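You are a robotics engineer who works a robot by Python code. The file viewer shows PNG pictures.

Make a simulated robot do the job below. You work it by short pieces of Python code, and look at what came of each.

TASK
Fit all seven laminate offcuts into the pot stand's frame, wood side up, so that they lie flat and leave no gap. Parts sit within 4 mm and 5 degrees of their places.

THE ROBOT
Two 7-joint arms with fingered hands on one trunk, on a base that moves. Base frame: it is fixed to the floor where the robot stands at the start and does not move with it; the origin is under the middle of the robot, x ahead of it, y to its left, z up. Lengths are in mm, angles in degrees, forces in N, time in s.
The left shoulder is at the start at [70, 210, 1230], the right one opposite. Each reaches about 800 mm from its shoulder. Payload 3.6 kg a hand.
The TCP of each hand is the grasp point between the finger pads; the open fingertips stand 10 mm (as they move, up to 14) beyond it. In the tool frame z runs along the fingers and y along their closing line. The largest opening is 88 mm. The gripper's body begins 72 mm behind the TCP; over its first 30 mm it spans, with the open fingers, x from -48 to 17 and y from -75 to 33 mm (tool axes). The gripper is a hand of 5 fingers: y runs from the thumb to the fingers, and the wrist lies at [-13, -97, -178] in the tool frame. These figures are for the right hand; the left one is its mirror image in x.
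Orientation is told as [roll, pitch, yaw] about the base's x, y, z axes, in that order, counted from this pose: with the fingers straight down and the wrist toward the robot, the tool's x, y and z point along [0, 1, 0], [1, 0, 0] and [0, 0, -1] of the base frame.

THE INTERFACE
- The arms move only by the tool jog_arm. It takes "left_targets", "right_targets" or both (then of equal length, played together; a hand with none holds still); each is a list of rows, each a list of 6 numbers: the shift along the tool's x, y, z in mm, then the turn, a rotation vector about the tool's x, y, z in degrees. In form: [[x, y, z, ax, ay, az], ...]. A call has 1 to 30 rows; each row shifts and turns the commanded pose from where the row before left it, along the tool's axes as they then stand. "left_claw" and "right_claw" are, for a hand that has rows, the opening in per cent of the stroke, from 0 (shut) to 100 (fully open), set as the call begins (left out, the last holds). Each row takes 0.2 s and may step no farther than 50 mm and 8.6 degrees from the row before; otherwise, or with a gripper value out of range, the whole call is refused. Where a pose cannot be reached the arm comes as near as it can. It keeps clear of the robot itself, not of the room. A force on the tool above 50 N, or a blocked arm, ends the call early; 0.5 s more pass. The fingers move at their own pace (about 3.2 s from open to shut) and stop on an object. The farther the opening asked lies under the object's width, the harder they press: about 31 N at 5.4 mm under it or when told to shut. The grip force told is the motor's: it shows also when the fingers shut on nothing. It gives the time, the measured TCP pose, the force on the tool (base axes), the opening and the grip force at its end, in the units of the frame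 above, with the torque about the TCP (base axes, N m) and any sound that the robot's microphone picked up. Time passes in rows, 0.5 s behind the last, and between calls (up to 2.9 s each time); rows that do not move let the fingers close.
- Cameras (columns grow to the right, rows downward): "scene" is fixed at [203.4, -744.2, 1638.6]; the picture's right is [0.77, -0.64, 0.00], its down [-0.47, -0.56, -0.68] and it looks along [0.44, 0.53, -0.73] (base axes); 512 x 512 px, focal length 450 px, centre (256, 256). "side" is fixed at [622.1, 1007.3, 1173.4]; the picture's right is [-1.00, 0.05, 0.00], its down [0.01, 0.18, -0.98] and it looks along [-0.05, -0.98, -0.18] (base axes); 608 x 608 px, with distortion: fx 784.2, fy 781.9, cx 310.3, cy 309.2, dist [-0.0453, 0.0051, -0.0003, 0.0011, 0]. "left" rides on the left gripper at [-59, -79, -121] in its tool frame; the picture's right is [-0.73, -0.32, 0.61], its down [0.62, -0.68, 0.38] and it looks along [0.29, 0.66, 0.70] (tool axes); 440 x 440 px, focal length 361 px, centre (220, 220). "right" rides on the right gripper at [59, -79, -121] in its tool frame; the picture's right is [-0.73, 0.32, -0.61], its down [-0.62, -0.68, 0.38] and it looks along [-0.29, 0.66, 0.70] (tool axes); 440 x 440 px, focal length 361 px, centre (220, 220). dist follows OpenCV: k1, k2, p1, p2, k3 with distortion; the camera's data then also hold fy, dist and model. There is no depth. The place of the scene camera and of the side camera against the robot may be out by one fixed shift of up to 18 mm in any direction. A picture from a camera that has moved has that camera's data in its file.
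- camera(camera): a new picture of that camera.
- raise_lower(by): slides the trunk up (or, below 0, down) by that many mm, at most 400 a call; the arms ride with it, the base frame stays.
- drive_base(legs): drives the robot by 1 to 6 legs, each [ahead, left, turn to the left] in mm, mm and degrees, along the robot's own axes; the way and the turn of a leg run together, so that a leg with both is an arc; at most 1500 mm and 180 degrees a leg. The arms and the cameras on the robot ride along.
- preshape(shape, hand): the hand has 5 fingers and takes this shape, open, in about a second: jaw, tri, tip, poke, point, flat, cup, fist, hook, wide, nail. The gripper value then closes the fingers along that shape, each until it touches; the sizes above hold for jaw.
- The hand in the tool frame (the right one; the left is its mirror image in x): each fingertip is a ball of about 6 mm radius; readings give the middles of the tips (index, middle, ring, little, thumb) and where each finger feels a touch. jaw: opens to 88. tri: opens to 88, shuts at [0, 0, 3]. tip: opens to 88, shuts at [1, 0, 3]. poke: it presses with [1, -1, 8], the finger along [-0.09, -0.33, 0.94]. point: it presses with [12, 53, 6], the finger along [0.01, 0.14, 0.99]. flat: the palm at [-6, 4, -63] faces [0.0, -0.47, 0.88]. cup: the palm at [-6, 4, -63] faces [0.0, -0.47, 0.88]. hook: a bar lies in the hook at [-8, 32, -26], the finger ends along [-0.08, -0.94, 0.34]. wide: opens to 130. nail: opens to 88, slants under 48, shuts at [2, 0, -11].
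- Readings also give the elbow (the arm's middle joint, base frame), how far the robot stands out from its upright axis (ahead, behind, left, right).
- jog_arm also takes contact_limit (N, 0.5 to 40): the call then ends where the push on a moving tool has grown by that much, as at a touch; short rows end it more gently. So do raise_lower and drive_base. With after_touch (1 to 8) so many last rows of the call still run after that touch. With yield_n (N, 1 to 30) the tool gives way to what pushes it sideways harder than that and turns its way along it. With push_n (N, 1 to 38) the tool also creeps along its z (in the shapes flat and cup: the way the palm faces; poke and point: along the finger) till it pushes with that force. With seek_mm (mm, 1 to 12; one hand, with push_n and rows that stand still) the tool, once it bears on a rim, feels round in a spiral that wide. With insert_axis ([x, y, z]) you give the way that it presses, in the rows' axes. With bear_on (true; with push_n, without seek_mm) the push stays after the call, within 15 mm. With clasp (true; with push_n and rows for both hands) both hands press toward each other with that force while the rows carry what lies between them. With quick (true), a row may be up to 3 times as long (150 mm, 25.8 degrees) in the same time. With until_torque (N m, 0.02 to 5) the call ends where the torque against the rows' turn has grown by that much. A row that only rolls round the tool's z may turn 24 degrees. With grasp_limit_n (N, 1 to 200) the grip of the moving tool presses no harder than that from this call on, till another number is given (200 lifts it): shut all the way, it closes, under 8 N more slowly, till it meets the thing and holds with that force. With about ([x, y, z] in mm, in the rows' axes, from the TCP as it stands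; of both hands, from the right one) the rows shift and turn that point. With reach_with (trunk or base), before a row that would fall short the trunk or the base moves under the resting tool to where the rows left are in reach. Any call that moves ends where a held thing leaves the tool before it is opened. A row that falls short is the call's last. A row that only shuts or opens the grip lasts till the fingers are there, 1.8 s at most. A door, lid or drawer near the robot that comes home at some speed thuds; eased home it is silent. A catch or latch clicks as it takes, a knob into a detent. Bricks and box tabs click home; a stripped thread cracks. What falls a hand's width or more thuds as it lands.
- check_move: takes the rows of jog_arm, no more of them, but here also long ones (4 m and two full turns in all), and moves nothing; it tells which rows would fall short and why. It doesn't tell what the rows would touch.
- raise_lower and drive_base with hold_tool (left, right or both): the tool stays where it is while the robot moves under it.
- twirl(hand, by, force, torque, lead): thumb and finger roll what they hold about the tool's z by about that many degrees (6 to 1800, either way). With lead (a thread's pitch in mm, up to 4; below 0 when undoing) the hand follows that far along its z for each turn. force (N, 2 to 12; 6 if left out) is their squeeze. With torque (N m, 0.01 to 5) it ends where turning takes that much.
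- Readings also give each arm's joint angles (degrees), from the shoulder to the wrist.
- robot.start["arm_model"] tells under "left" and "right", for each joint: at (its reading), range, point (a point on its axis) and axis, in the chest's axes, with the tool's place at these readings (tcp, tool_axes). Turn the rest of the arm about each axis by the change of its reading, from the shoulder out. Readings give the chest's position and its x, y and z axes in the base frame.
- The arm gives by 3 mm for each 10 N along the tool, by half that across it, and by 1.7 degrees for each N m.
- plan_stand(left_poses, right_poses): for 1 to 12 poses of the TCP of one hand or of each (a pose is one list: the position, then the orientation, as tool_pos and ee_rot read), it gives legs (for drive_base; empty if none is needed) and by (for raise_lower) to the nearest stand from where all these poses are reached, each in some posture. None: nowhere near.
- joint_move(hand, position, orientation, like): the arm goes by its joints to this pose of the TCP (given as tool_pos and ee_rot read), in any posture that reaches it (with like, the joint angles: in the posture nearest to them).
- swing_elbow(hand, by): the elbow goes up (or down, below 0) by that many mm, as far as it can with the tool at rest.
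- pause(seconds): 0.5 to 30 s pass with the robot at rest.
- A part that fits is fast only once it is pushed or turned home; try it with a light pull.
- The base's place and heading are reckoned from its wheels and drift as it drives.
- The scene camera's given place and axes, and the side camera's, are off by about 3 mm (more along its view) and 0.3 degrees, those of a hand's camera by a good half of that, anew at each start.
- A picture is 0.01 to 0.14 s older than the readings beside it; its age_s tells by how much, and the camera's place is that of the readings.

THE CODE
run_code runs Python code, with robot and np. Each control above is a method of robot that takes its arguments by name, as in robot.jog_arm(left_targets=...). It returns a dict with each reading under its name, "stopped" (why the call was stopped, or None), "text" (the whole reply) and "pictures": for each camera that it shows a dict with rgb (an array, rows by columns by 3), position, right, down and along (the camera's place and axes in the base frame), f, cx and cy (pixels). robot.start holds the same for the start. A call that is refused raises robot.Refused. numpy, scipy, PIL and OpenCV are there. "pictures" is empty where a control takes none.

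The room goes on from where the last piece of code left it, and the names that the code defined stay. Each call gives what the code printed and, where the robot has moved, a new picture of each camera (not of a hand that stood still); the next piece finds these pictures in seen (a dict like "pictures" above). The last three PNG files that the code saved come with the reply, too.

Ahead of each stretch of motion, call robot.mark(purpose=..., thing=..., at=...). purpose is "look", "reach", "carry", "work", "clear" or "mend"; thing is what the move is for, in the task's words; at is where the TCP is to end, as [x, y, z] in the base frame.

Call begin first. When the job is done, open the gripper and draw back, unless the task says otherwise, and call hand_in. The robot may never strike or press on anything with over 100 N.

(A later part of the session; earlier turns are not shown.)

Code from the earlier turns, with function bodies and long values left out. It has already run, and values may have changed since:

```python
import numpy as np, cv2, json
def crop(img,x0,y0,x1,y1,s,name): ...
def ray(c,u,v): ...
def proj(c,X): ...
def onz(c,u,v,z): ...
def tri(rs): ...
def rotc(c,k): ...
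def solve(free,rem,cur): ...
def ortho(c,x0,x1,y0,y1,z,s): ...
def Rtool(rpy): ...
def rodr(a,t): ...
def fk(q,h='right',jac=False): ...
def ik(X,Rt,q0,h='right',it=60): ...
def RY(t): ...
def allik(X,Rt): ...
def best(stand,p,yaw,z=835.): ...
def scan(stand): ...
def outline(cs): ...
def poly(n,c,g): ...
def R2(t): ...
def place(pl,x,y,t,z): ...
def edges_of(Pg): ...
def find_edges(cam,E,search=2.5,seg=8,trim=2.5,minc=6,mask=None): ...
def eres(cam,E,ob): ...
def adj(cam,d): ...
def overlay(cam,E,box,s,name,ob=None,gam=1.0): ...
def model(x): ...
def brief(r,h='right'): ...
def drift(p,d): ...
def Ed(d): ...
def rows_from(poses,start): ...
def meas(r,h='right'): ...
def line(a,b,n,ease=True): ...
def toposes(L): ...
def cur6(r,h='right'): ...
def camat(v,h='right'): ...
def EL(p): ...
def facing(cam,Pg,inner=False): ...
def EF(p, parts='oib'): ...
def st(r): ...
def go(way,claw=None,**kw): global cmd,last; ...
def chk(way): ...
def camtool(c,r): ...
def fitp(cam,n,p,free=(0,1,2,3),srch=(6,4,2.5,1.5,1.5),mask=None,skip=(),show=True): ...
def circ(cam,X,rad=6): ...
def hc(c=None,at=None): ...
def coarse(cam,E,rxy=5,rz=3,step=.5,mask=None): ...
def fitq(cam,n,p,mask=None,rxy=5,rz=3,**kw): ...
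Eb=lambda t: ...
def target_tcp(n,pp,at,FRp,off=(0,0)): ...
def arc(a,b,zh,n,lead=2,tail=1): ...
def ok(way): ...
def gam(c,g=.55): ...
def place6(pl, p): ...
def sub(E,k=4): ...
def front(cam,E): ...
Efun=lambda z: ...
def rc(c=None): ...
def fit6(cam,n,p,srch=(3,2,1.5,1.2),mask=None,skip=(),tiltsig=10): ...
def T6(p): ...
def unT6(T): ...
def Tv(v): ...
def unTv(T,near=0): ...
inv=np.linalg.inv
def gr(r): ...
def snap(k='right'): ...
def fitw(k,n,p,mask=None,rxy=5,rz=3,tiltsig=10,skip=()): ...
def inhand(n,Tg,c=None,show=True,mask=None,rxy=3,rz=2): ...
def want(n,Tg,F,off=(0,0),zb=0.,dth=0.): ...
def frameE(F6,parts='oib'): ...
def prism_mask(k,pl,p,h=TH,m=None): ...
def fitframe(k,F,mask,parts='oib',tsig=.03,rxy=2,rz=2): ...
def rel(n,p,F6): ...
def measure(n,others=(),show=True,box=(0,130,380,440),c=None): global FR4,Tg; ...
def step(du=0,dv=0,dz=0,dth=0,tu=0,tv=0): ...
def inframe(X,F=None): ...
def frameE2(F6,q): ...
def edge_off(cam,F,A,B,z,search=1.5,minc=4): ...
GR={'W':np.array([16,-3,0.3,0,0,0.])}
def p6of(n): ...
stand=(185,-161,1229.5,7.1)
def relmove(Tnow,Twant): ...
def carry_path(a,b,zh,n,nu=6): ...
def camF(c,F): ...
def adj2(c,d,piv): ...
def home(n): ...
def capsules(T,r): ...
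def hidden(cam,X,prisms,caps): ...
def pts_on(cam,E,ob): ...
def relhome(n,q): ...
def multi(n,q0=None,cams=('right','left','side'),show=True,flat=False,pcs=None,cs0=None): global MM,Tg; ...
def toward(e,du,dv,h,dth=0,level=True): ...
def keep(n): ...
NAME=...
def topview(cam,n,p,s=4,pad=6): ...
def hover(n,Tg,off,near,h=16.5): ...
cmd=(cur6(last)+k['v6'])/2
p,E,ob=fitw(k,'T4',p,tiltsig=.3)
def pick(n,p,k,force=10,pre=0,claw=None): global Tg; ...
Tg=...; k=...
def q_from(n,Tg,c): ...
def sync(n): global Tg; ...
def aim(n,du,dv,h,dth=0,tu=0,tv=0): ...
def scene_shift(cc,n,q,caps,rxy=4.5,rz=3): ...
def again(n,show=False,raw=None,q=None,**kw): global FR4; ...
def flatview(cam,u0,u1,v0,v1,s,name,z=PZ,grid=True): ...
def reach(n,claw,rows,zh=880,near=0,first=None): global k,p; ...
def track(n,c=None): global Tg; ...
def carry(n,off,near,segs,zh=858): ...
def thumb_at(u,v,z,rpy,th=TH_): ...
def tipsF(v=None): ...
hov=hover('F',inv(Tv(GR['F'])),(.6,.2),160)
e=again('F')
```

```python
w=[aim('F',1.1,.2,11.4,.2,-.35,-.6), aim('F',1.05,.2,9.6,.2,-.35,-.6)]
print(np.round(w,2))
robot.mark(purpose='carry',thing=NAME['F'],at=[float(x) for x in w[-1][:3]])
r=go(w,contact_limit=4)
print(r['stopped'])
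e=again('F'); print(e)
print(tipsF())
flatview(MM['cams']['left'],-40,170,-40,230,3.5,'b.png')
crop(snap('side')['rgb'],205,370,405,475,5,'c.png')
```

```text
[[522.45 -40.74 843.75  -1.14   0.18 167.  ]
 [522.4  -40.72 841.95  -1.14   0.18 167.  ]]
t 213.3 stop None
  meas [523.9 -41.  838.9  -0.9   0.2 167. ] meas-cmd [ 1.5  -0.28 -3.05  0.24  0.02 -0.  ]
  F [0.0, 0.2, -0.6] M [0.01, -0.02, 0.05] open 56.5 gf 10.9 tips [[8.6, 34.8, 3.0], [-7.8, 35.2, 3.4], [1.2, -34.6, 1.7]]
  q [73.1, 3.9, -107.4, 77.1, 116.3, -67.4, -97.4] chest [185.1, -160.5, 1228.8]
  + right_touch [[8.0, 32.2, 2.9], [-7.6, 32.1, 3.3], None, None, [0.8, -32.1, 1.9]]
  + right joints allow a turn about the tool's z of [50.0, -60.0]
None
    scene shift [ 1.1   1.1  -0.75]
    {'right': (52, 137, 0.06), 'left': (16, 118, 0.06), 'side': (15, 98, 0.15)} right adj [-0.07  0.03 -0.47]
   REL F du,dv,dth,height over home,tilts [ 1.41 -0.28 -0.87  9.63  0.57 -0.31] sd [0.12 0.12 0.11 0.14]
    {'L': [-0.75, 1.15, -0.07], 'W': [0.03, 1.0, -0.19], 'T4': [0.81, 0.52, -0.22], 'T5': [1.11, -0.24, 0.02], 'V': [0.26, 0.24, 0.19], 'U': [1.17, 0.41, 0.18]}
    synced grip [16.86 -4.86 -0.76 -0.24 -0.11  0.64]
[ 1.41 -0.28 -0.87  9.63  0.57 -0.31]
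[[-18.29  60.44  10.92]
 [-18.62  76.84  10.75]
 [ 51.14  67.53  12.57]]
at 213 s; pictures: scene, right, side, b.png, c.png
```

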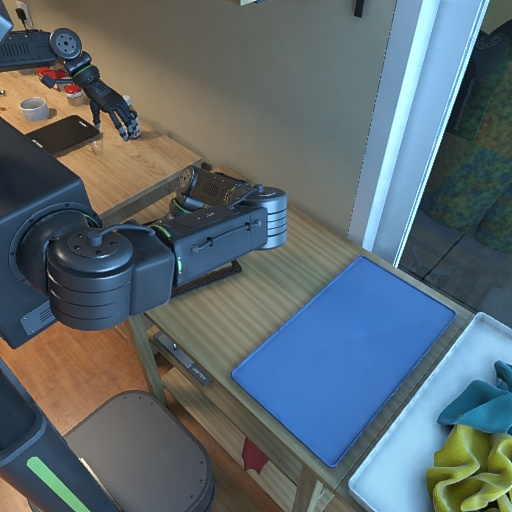

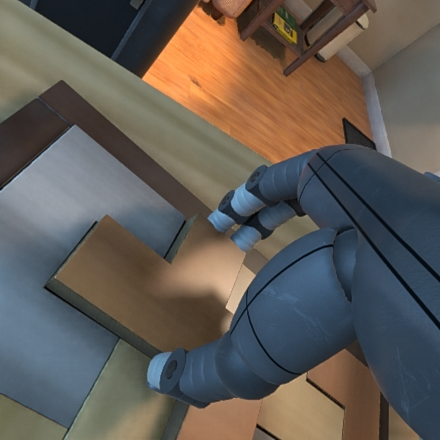

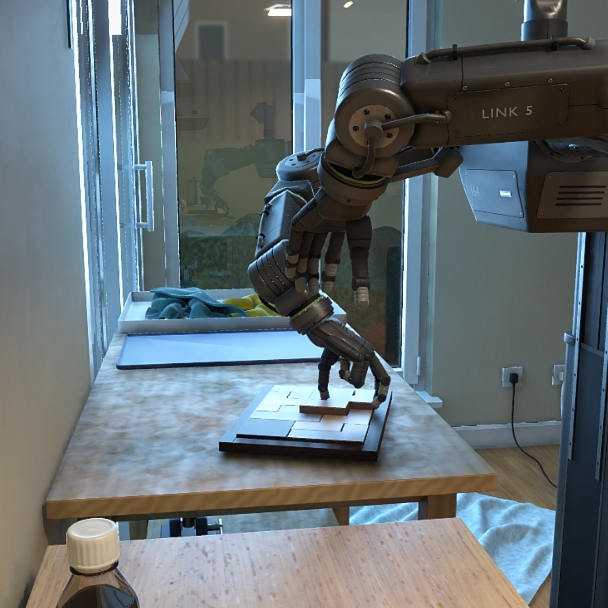

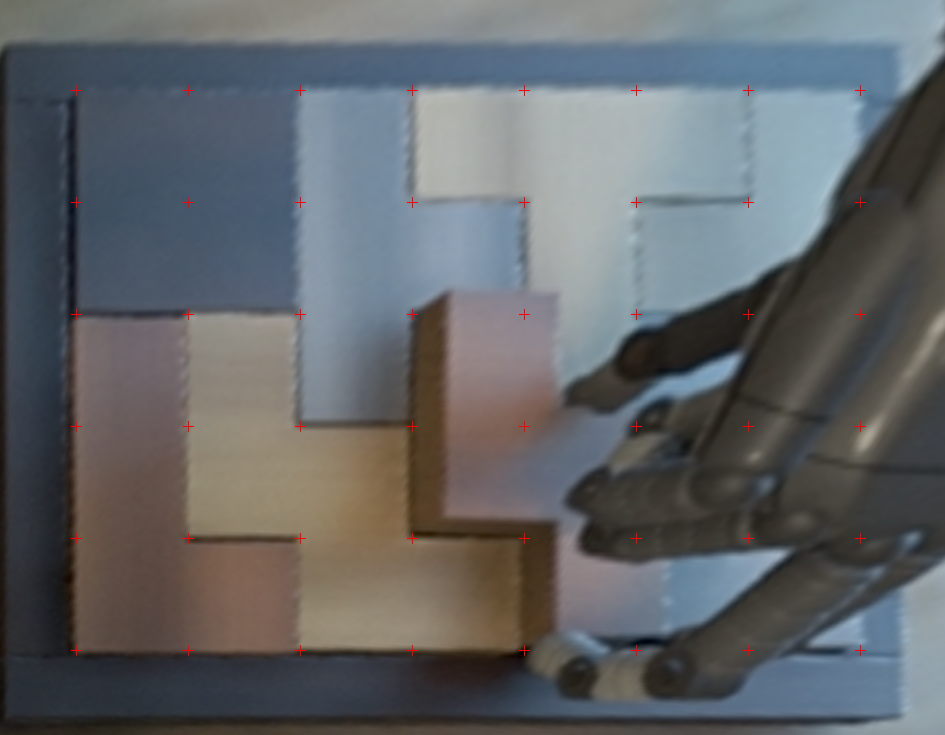

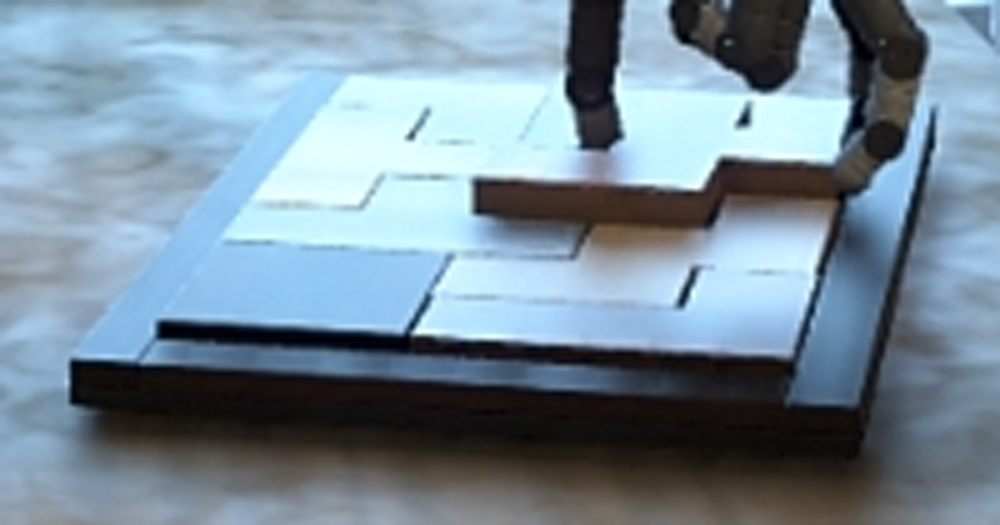

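```python
robot.mark(purpose='clear',thing=NAME['F'],at=[float(x) for x in cmd[:3]])
r=go([step(dz=-.5)],claw=77)
e=again('F',q=home('F')+[1,.3,0,0,0,0]); print(e)
print(tipsF())
flatview(MM['cams']['left'],-40,170,-40,230,3.5,'b.png')
crop(snap('side')['rgb'],205,370,405,475,5,'c.png')
```

```text
t 215.0 stop None
  meas [523.4 -41.3 838.7  -0.9   0.2 167. ] meas-cmd [ 1.   -0.58 -2.75  0.24  0.02 -0.  ]
  F [0.0, 0.9, 1.0] M [-0.02, -0.02, 0.04] open 67.3 gf 0.1 tips [[7.6, 39.8, 2.3], [-7.7, 39.8, 2.7], [-0.5, -41.2, 2.3]]
  q [73.0, 3.9, -107.4, 76.9, 116.2, -67.5, -97.5] chest [185.0, -160.5, 1228.8]
  + right joints allow a turn about the tool's z of [50.0, -60.0]
    scene shift [1.1  0.3  0.75]
    {'right': (7, 70, 0.03), 'left': (3, 98, 0.06), 'side': (1, 82, 0.14)} right adj [0.88 0.18 0.67]
   REL F du,dv,dth,height over home,tilts [ 1.48 -1.   -0.09 -0.15 -0.18  0.2 ] sd [0.21 5.   0.57 1.51]
    {'L': [-0.82, 1.17, -0.08], 'W': [0.02, 0.87, -0.15], 'T4': [0.78, 0.3, -0.1], 'T5': [0.98, 0.04, -0.11], 'V': [0.24, 0.22, 0.19], 'U': [1.17, 0.29, 0.16]}
    synced grip [16.81 -5.78  8.26 -1.09  0.53 -0.3 ]
[ 1.48 -1.   -0.09 -0.15 -0.18  0.2 ]
[[-23.13  61.54  10.93]
 [-23.03  76.84  10.77]
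 [ 57.92  69.09  11.52]]
at 215 s; pictures: scene, right, side, b.png, c.png
```

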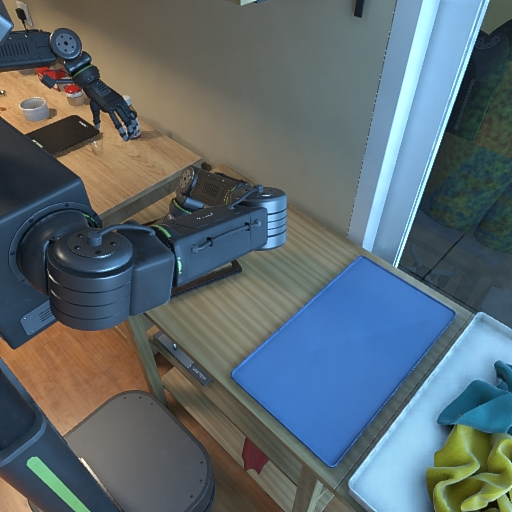

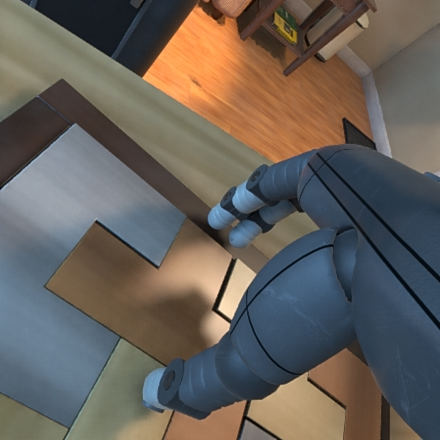

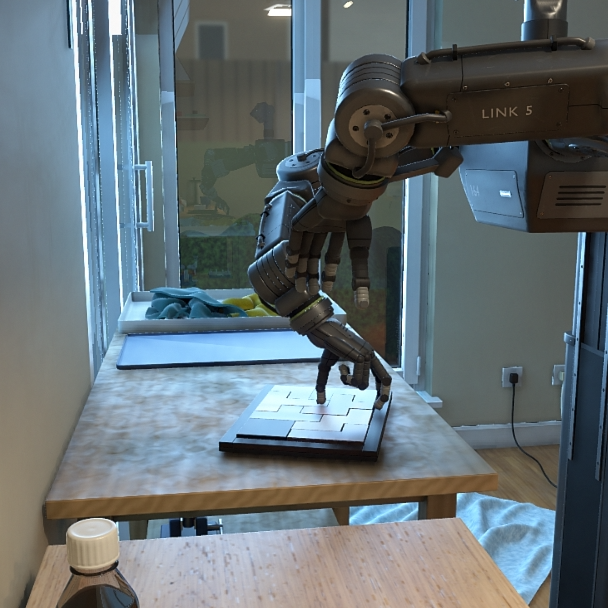

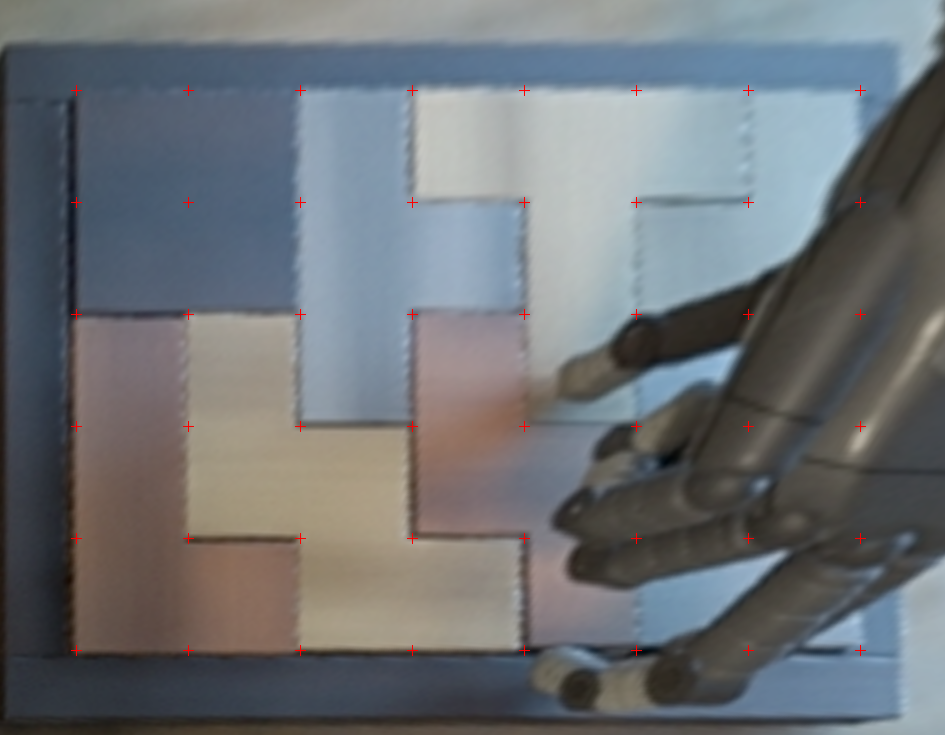

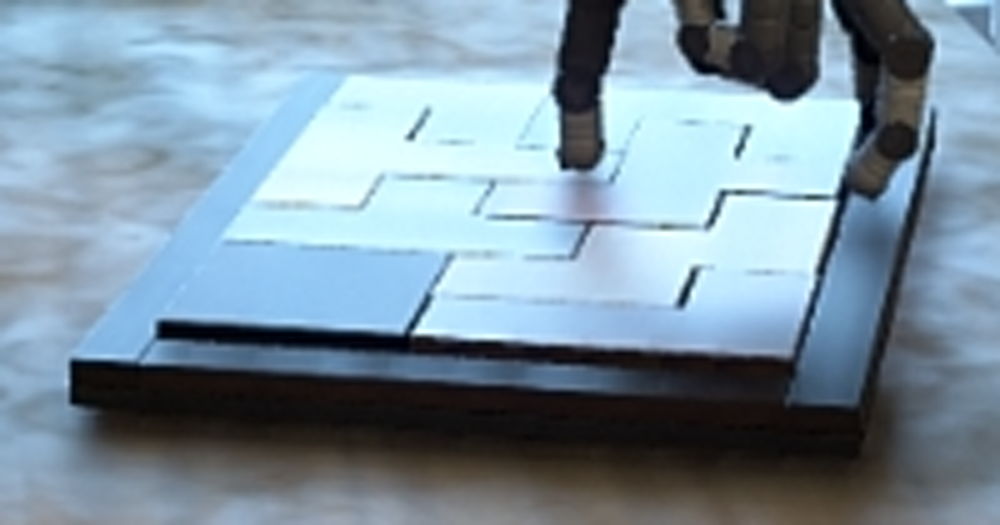

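```python
a=cmd.copy(); b=a+[0,0,18,0,0,0]
c=np.array([505,-110,985,0,0,160.])
w2=[b+(c-b)*np.array([s**1.6,s**1.6,s,s,s,s**1.3]) for s in np.linspace(0,1,7)[1:]]
print(ok([b]+w2))
```

```text
every row is in reach
True
at 215 s; pictures: scene, side
```

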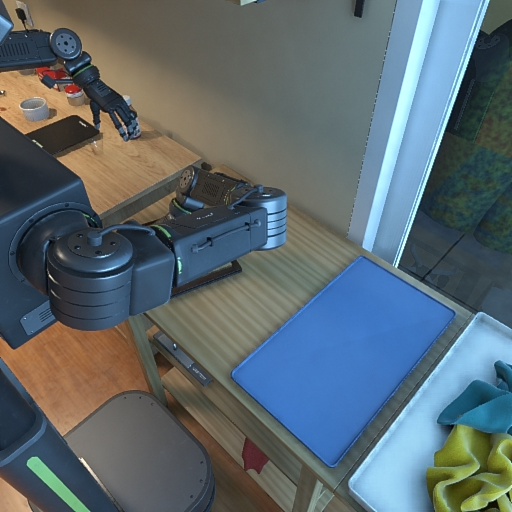

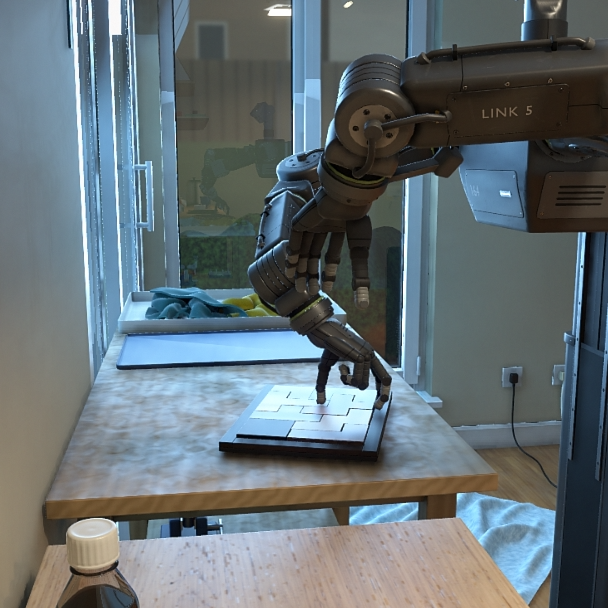

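```python
robot.mark(purpose='clear',thing=NAME['F'],at=[float(x) for x in c[:3]])
r=go([b])
if r['stopped'] is None: r=go(w2,claw=100)
print(r['text'])
e=again('F',q=home('F')+[1,.3,0,0,0,0]); print(e)
flatview(MM['cams']['left'],-40,170,-40,230,3.5,'b.png')
crop(snap('side')['rgb'],205,370,405,475,5,'c.png')
from PIL import Image
Image.fromarray(snap('left')['rgb']).resize((880,880),Image.LANCZOS).save('a.png')
```

```text
t 215.8 stop None
  meas [523.1 -40.7 857.1  -0.9   0.3 167. ] meas-cmd [ 0.7   0.02 -2.35  0.24  0.12 -0.  ]
  F [-0.9, -0.2, 0.2] M [0.01, -0.02, -0.01] open 67.3 gf 0.1 tips [[7.6, 39.8, 2.3], [-7.7, 39.8, 2.7], [-0.5, -41.2, 2.3]]
  q [74.6, 4.6, -106.1, 79.3, 116.5, -68.4, -95.6] chest [185.0, -160.5, 1228.8]
  + right joints allow a turn about the tool's z of [50.0, -60.0]
t 217.7 stop None
  meas [ 504.3 -108.   983.9    0.2    0.2  160. ] meas-cmd [-0.7  2.  -1.1  0.2  0.2  0. ]
  F [-0.7, 0.5, -0.2] M [0.01, -0.01, -0.01] open 87.7 gf 0.2 tips [[7.5, 50.1, 2.3], [-6.9, 50.7, 2.7], [-0.2, -50.3, 1.2]]
  q [89.6, 22.4, -101.7, 107.5, 122.6, -67.6, -78.3] chest [185.1, -160.8, 1228.3]
  + right joints allow a turn about the tool's z of [50.0, -110.0]
t: 217.7
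left_tool_pos: [561.4, 232.0, 1036.0]
left_ee_rot: [0.3, -0.2, -70.9]
left_ft_force: [0.9, 0.2, -0.5]
left_moment: [0.01, 0.01, 0.01]
left_opening: 88.1
left_gripper_force: 0.1
left_shape: jaw
left_fingertips: [[-4.8, 49.0, 2.1], [9.4, 50.0, 2.7], [22.8, 50.1, -0.5], [35.6, 47.6, -15.5], [0.2, -50.0, 0.8]]
left_joint angles: [105.5, 83.9, -109.2, 104.1, 124.0, -67.8, -66.2]
left_elbow: [250.9, 365.1, 1234.5]
right_tool_pos: [504.3, -108.0, 983.9]
right_ee_rot: [0.2, 0.2, 160.0]
right_ft_force: [-0.7, 0.5, -0.2]
right_moment: [0.01, -0.01, -0.01]
right_opening: 87.7
right_gripper_force: 0.2
right_shape: tri
right_fingertips: [[7.5, 50.1, 2.3], [-6.9, 50.7, 2.7], [-20.2, -5.9, -47.1], [-31.1, -7.0, -51.8], [-0.2, -50.3, 1.2]]
right_joint angles: [89.6, 22.4, -101.7, 107.5, 122.6, -67.6, -78.3]
right_elbow: [579.8, -413.8, 1221.4]
right joints allow a turn about the tool's z of: [50.0, -110.0]
trunk travel left (down, up): [-765.0, 175.0]
robot x, y, heading: [184.9, -167.3, 7.1]
stands out: [480.0, 267.0, 575.0, 360.0]
chest position: [185.1, -160.8, 1228.3]
chest axes: [[0.9924, 0.1227, -0.0026], [-0.1227, 0.9924, -0.0015], [0.0024, 0.0018, 1.0]]
    scene shift [-0.5  1.9 -1.5]
    {'right': (4, 58, 0.07), 'left': (3, 145, 0.07), 'side': (4, 97, 0.13)} right adj [ 0.11  1.2  -0.68]
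   REL F du,dv,dth,height over home,tilts [ 1.41 -5.76 -0.19 -0.11  0.75 -1.94] sd [0.16 0.6  0.96 0.91]
    {'L': [-0.8, 1.15, -0.07], 'W': [-0.02, 0.87, -0.1], 'T4': [0.76, 0.58, -0.17], 'T5': [0.95, 0.04, -0.11], 'V': [0.24, -0.1, 0.15], 'U': [1.49, -0.42, 0.1]}
    synced grip [ 14.11  57.26 155.38   1.33  -1.47  -7.4 ]
[ 1.41 -5.76 -0.19 -0.11  0.75 -1.94]
at 218 s; pictures: scene, right, side, b.png, c.png, a.png
```

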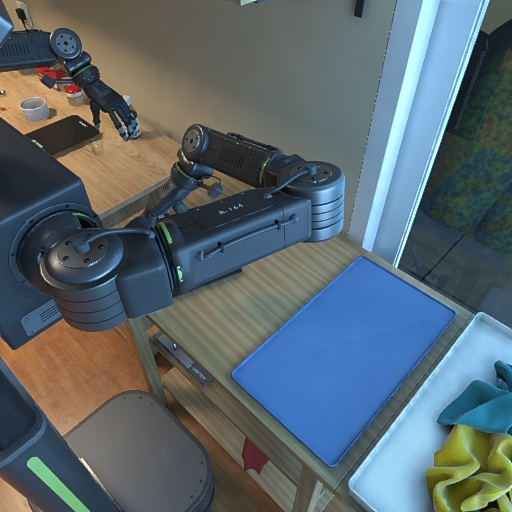

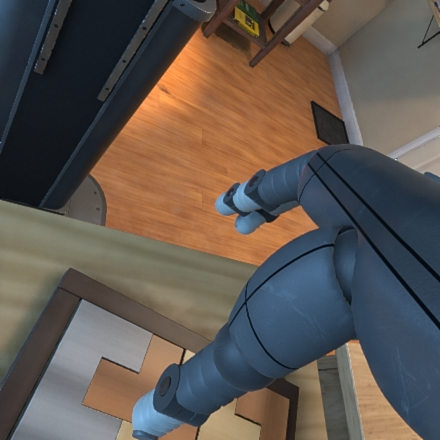

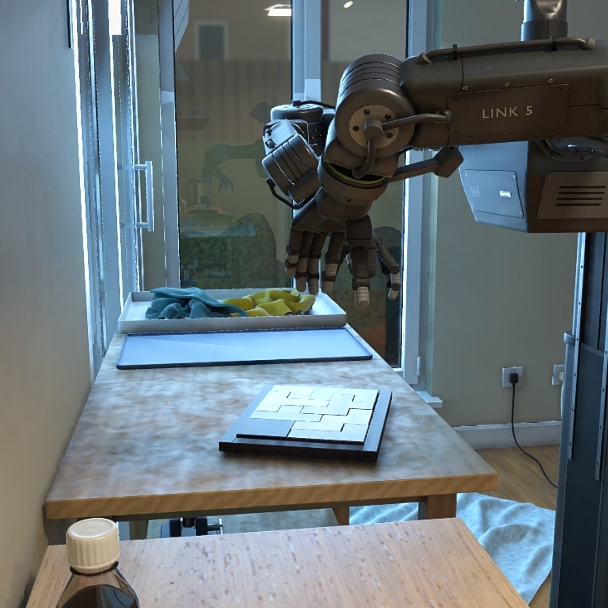

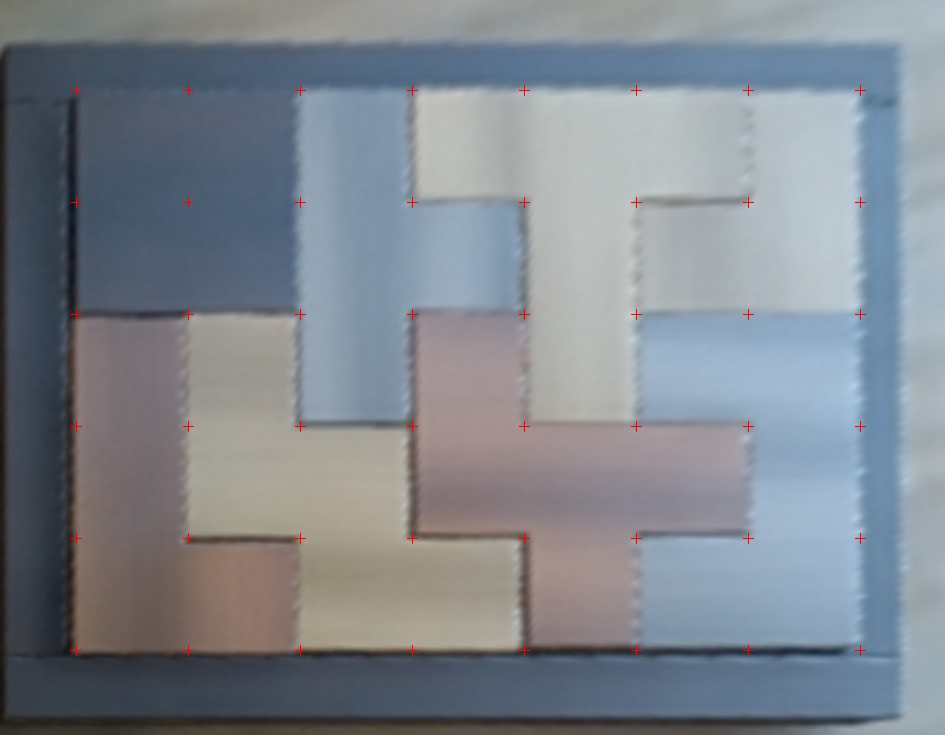

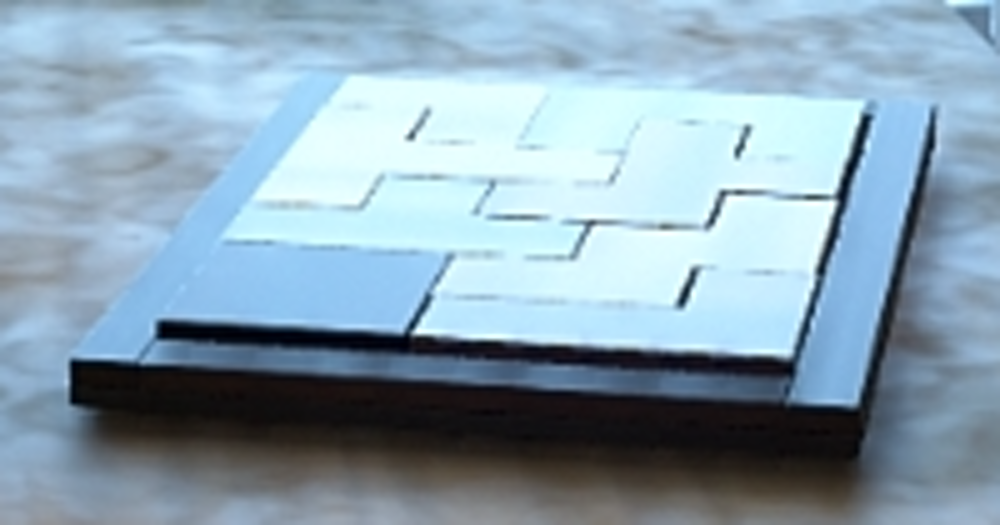

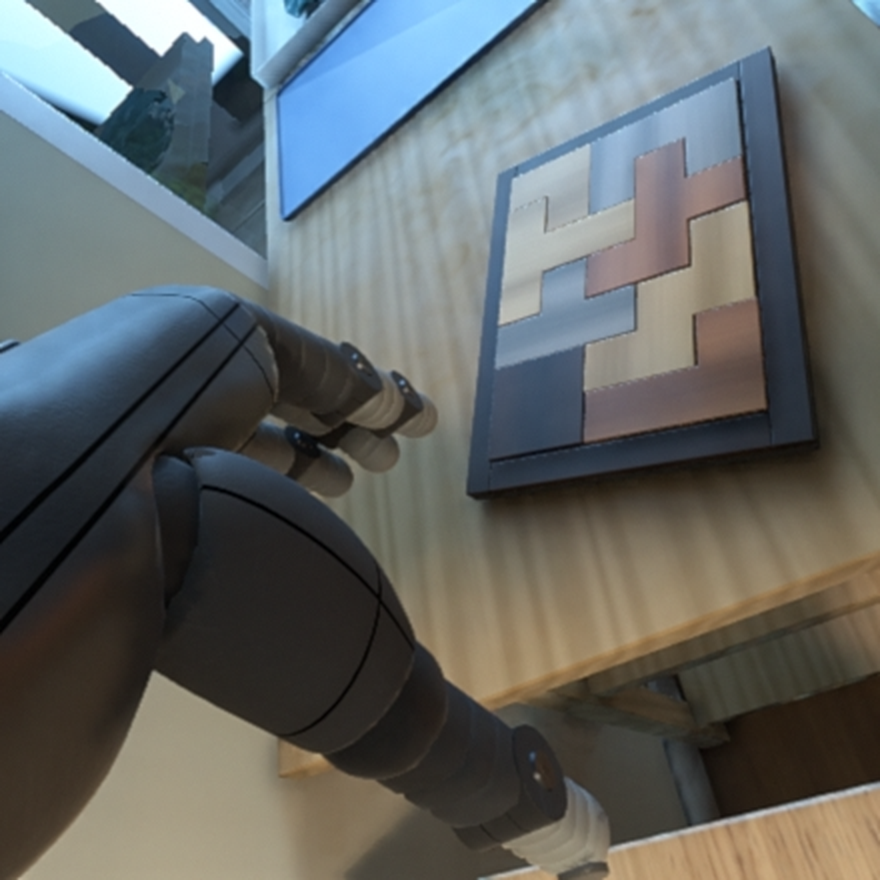

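```python
from scipy.ndimage import gaussian_filter1d as g1
im=np.asarray(Image.open('b.png').convert('RGB')).astype(float)
red=im[...,0]-im[...,1]
col=lambda v:(230-v)*3.5; row=lambda u:(170-u)*3.5
def edge_v(u,v):
    r0=int(row(u));c0=int(col(v));p=g1(red[r0-25:r0+25,c0-30:c0+31].mean(0),2,order=1);return 230-(c0-30+np.argmax(abs(p)))/3.5-v
def edge_u(u,v):
    r0=int(row(u));c0=int(col(v));p=g1(red[r0-30:r0+31,c0-25:c0+25].mean(1),2,order=1);return 170-(r0-30+np.argmax(abs(p)))/3.5-u
print('v edges',np.round([edge_v(*x) for x in [(64,112),(64,80),(32,112),(32,16),(0,80),(0,48)]],1))
print('u edges',np.round([edge_u(*x) for x in [(80,96),(16,96),(48,64),(-16,64),(48,32),(16,32)]],1))
```

```text
v edges [ 0.6 -1.1  0.   0.   0.3 -0.3]
u edges [ 0.6  0.9  1.4 -0.6  1.1  1.1]
at 218 s; pictures: none, as the robot has not moved
```

Request:
hand_in()

```text
Handed in.
```

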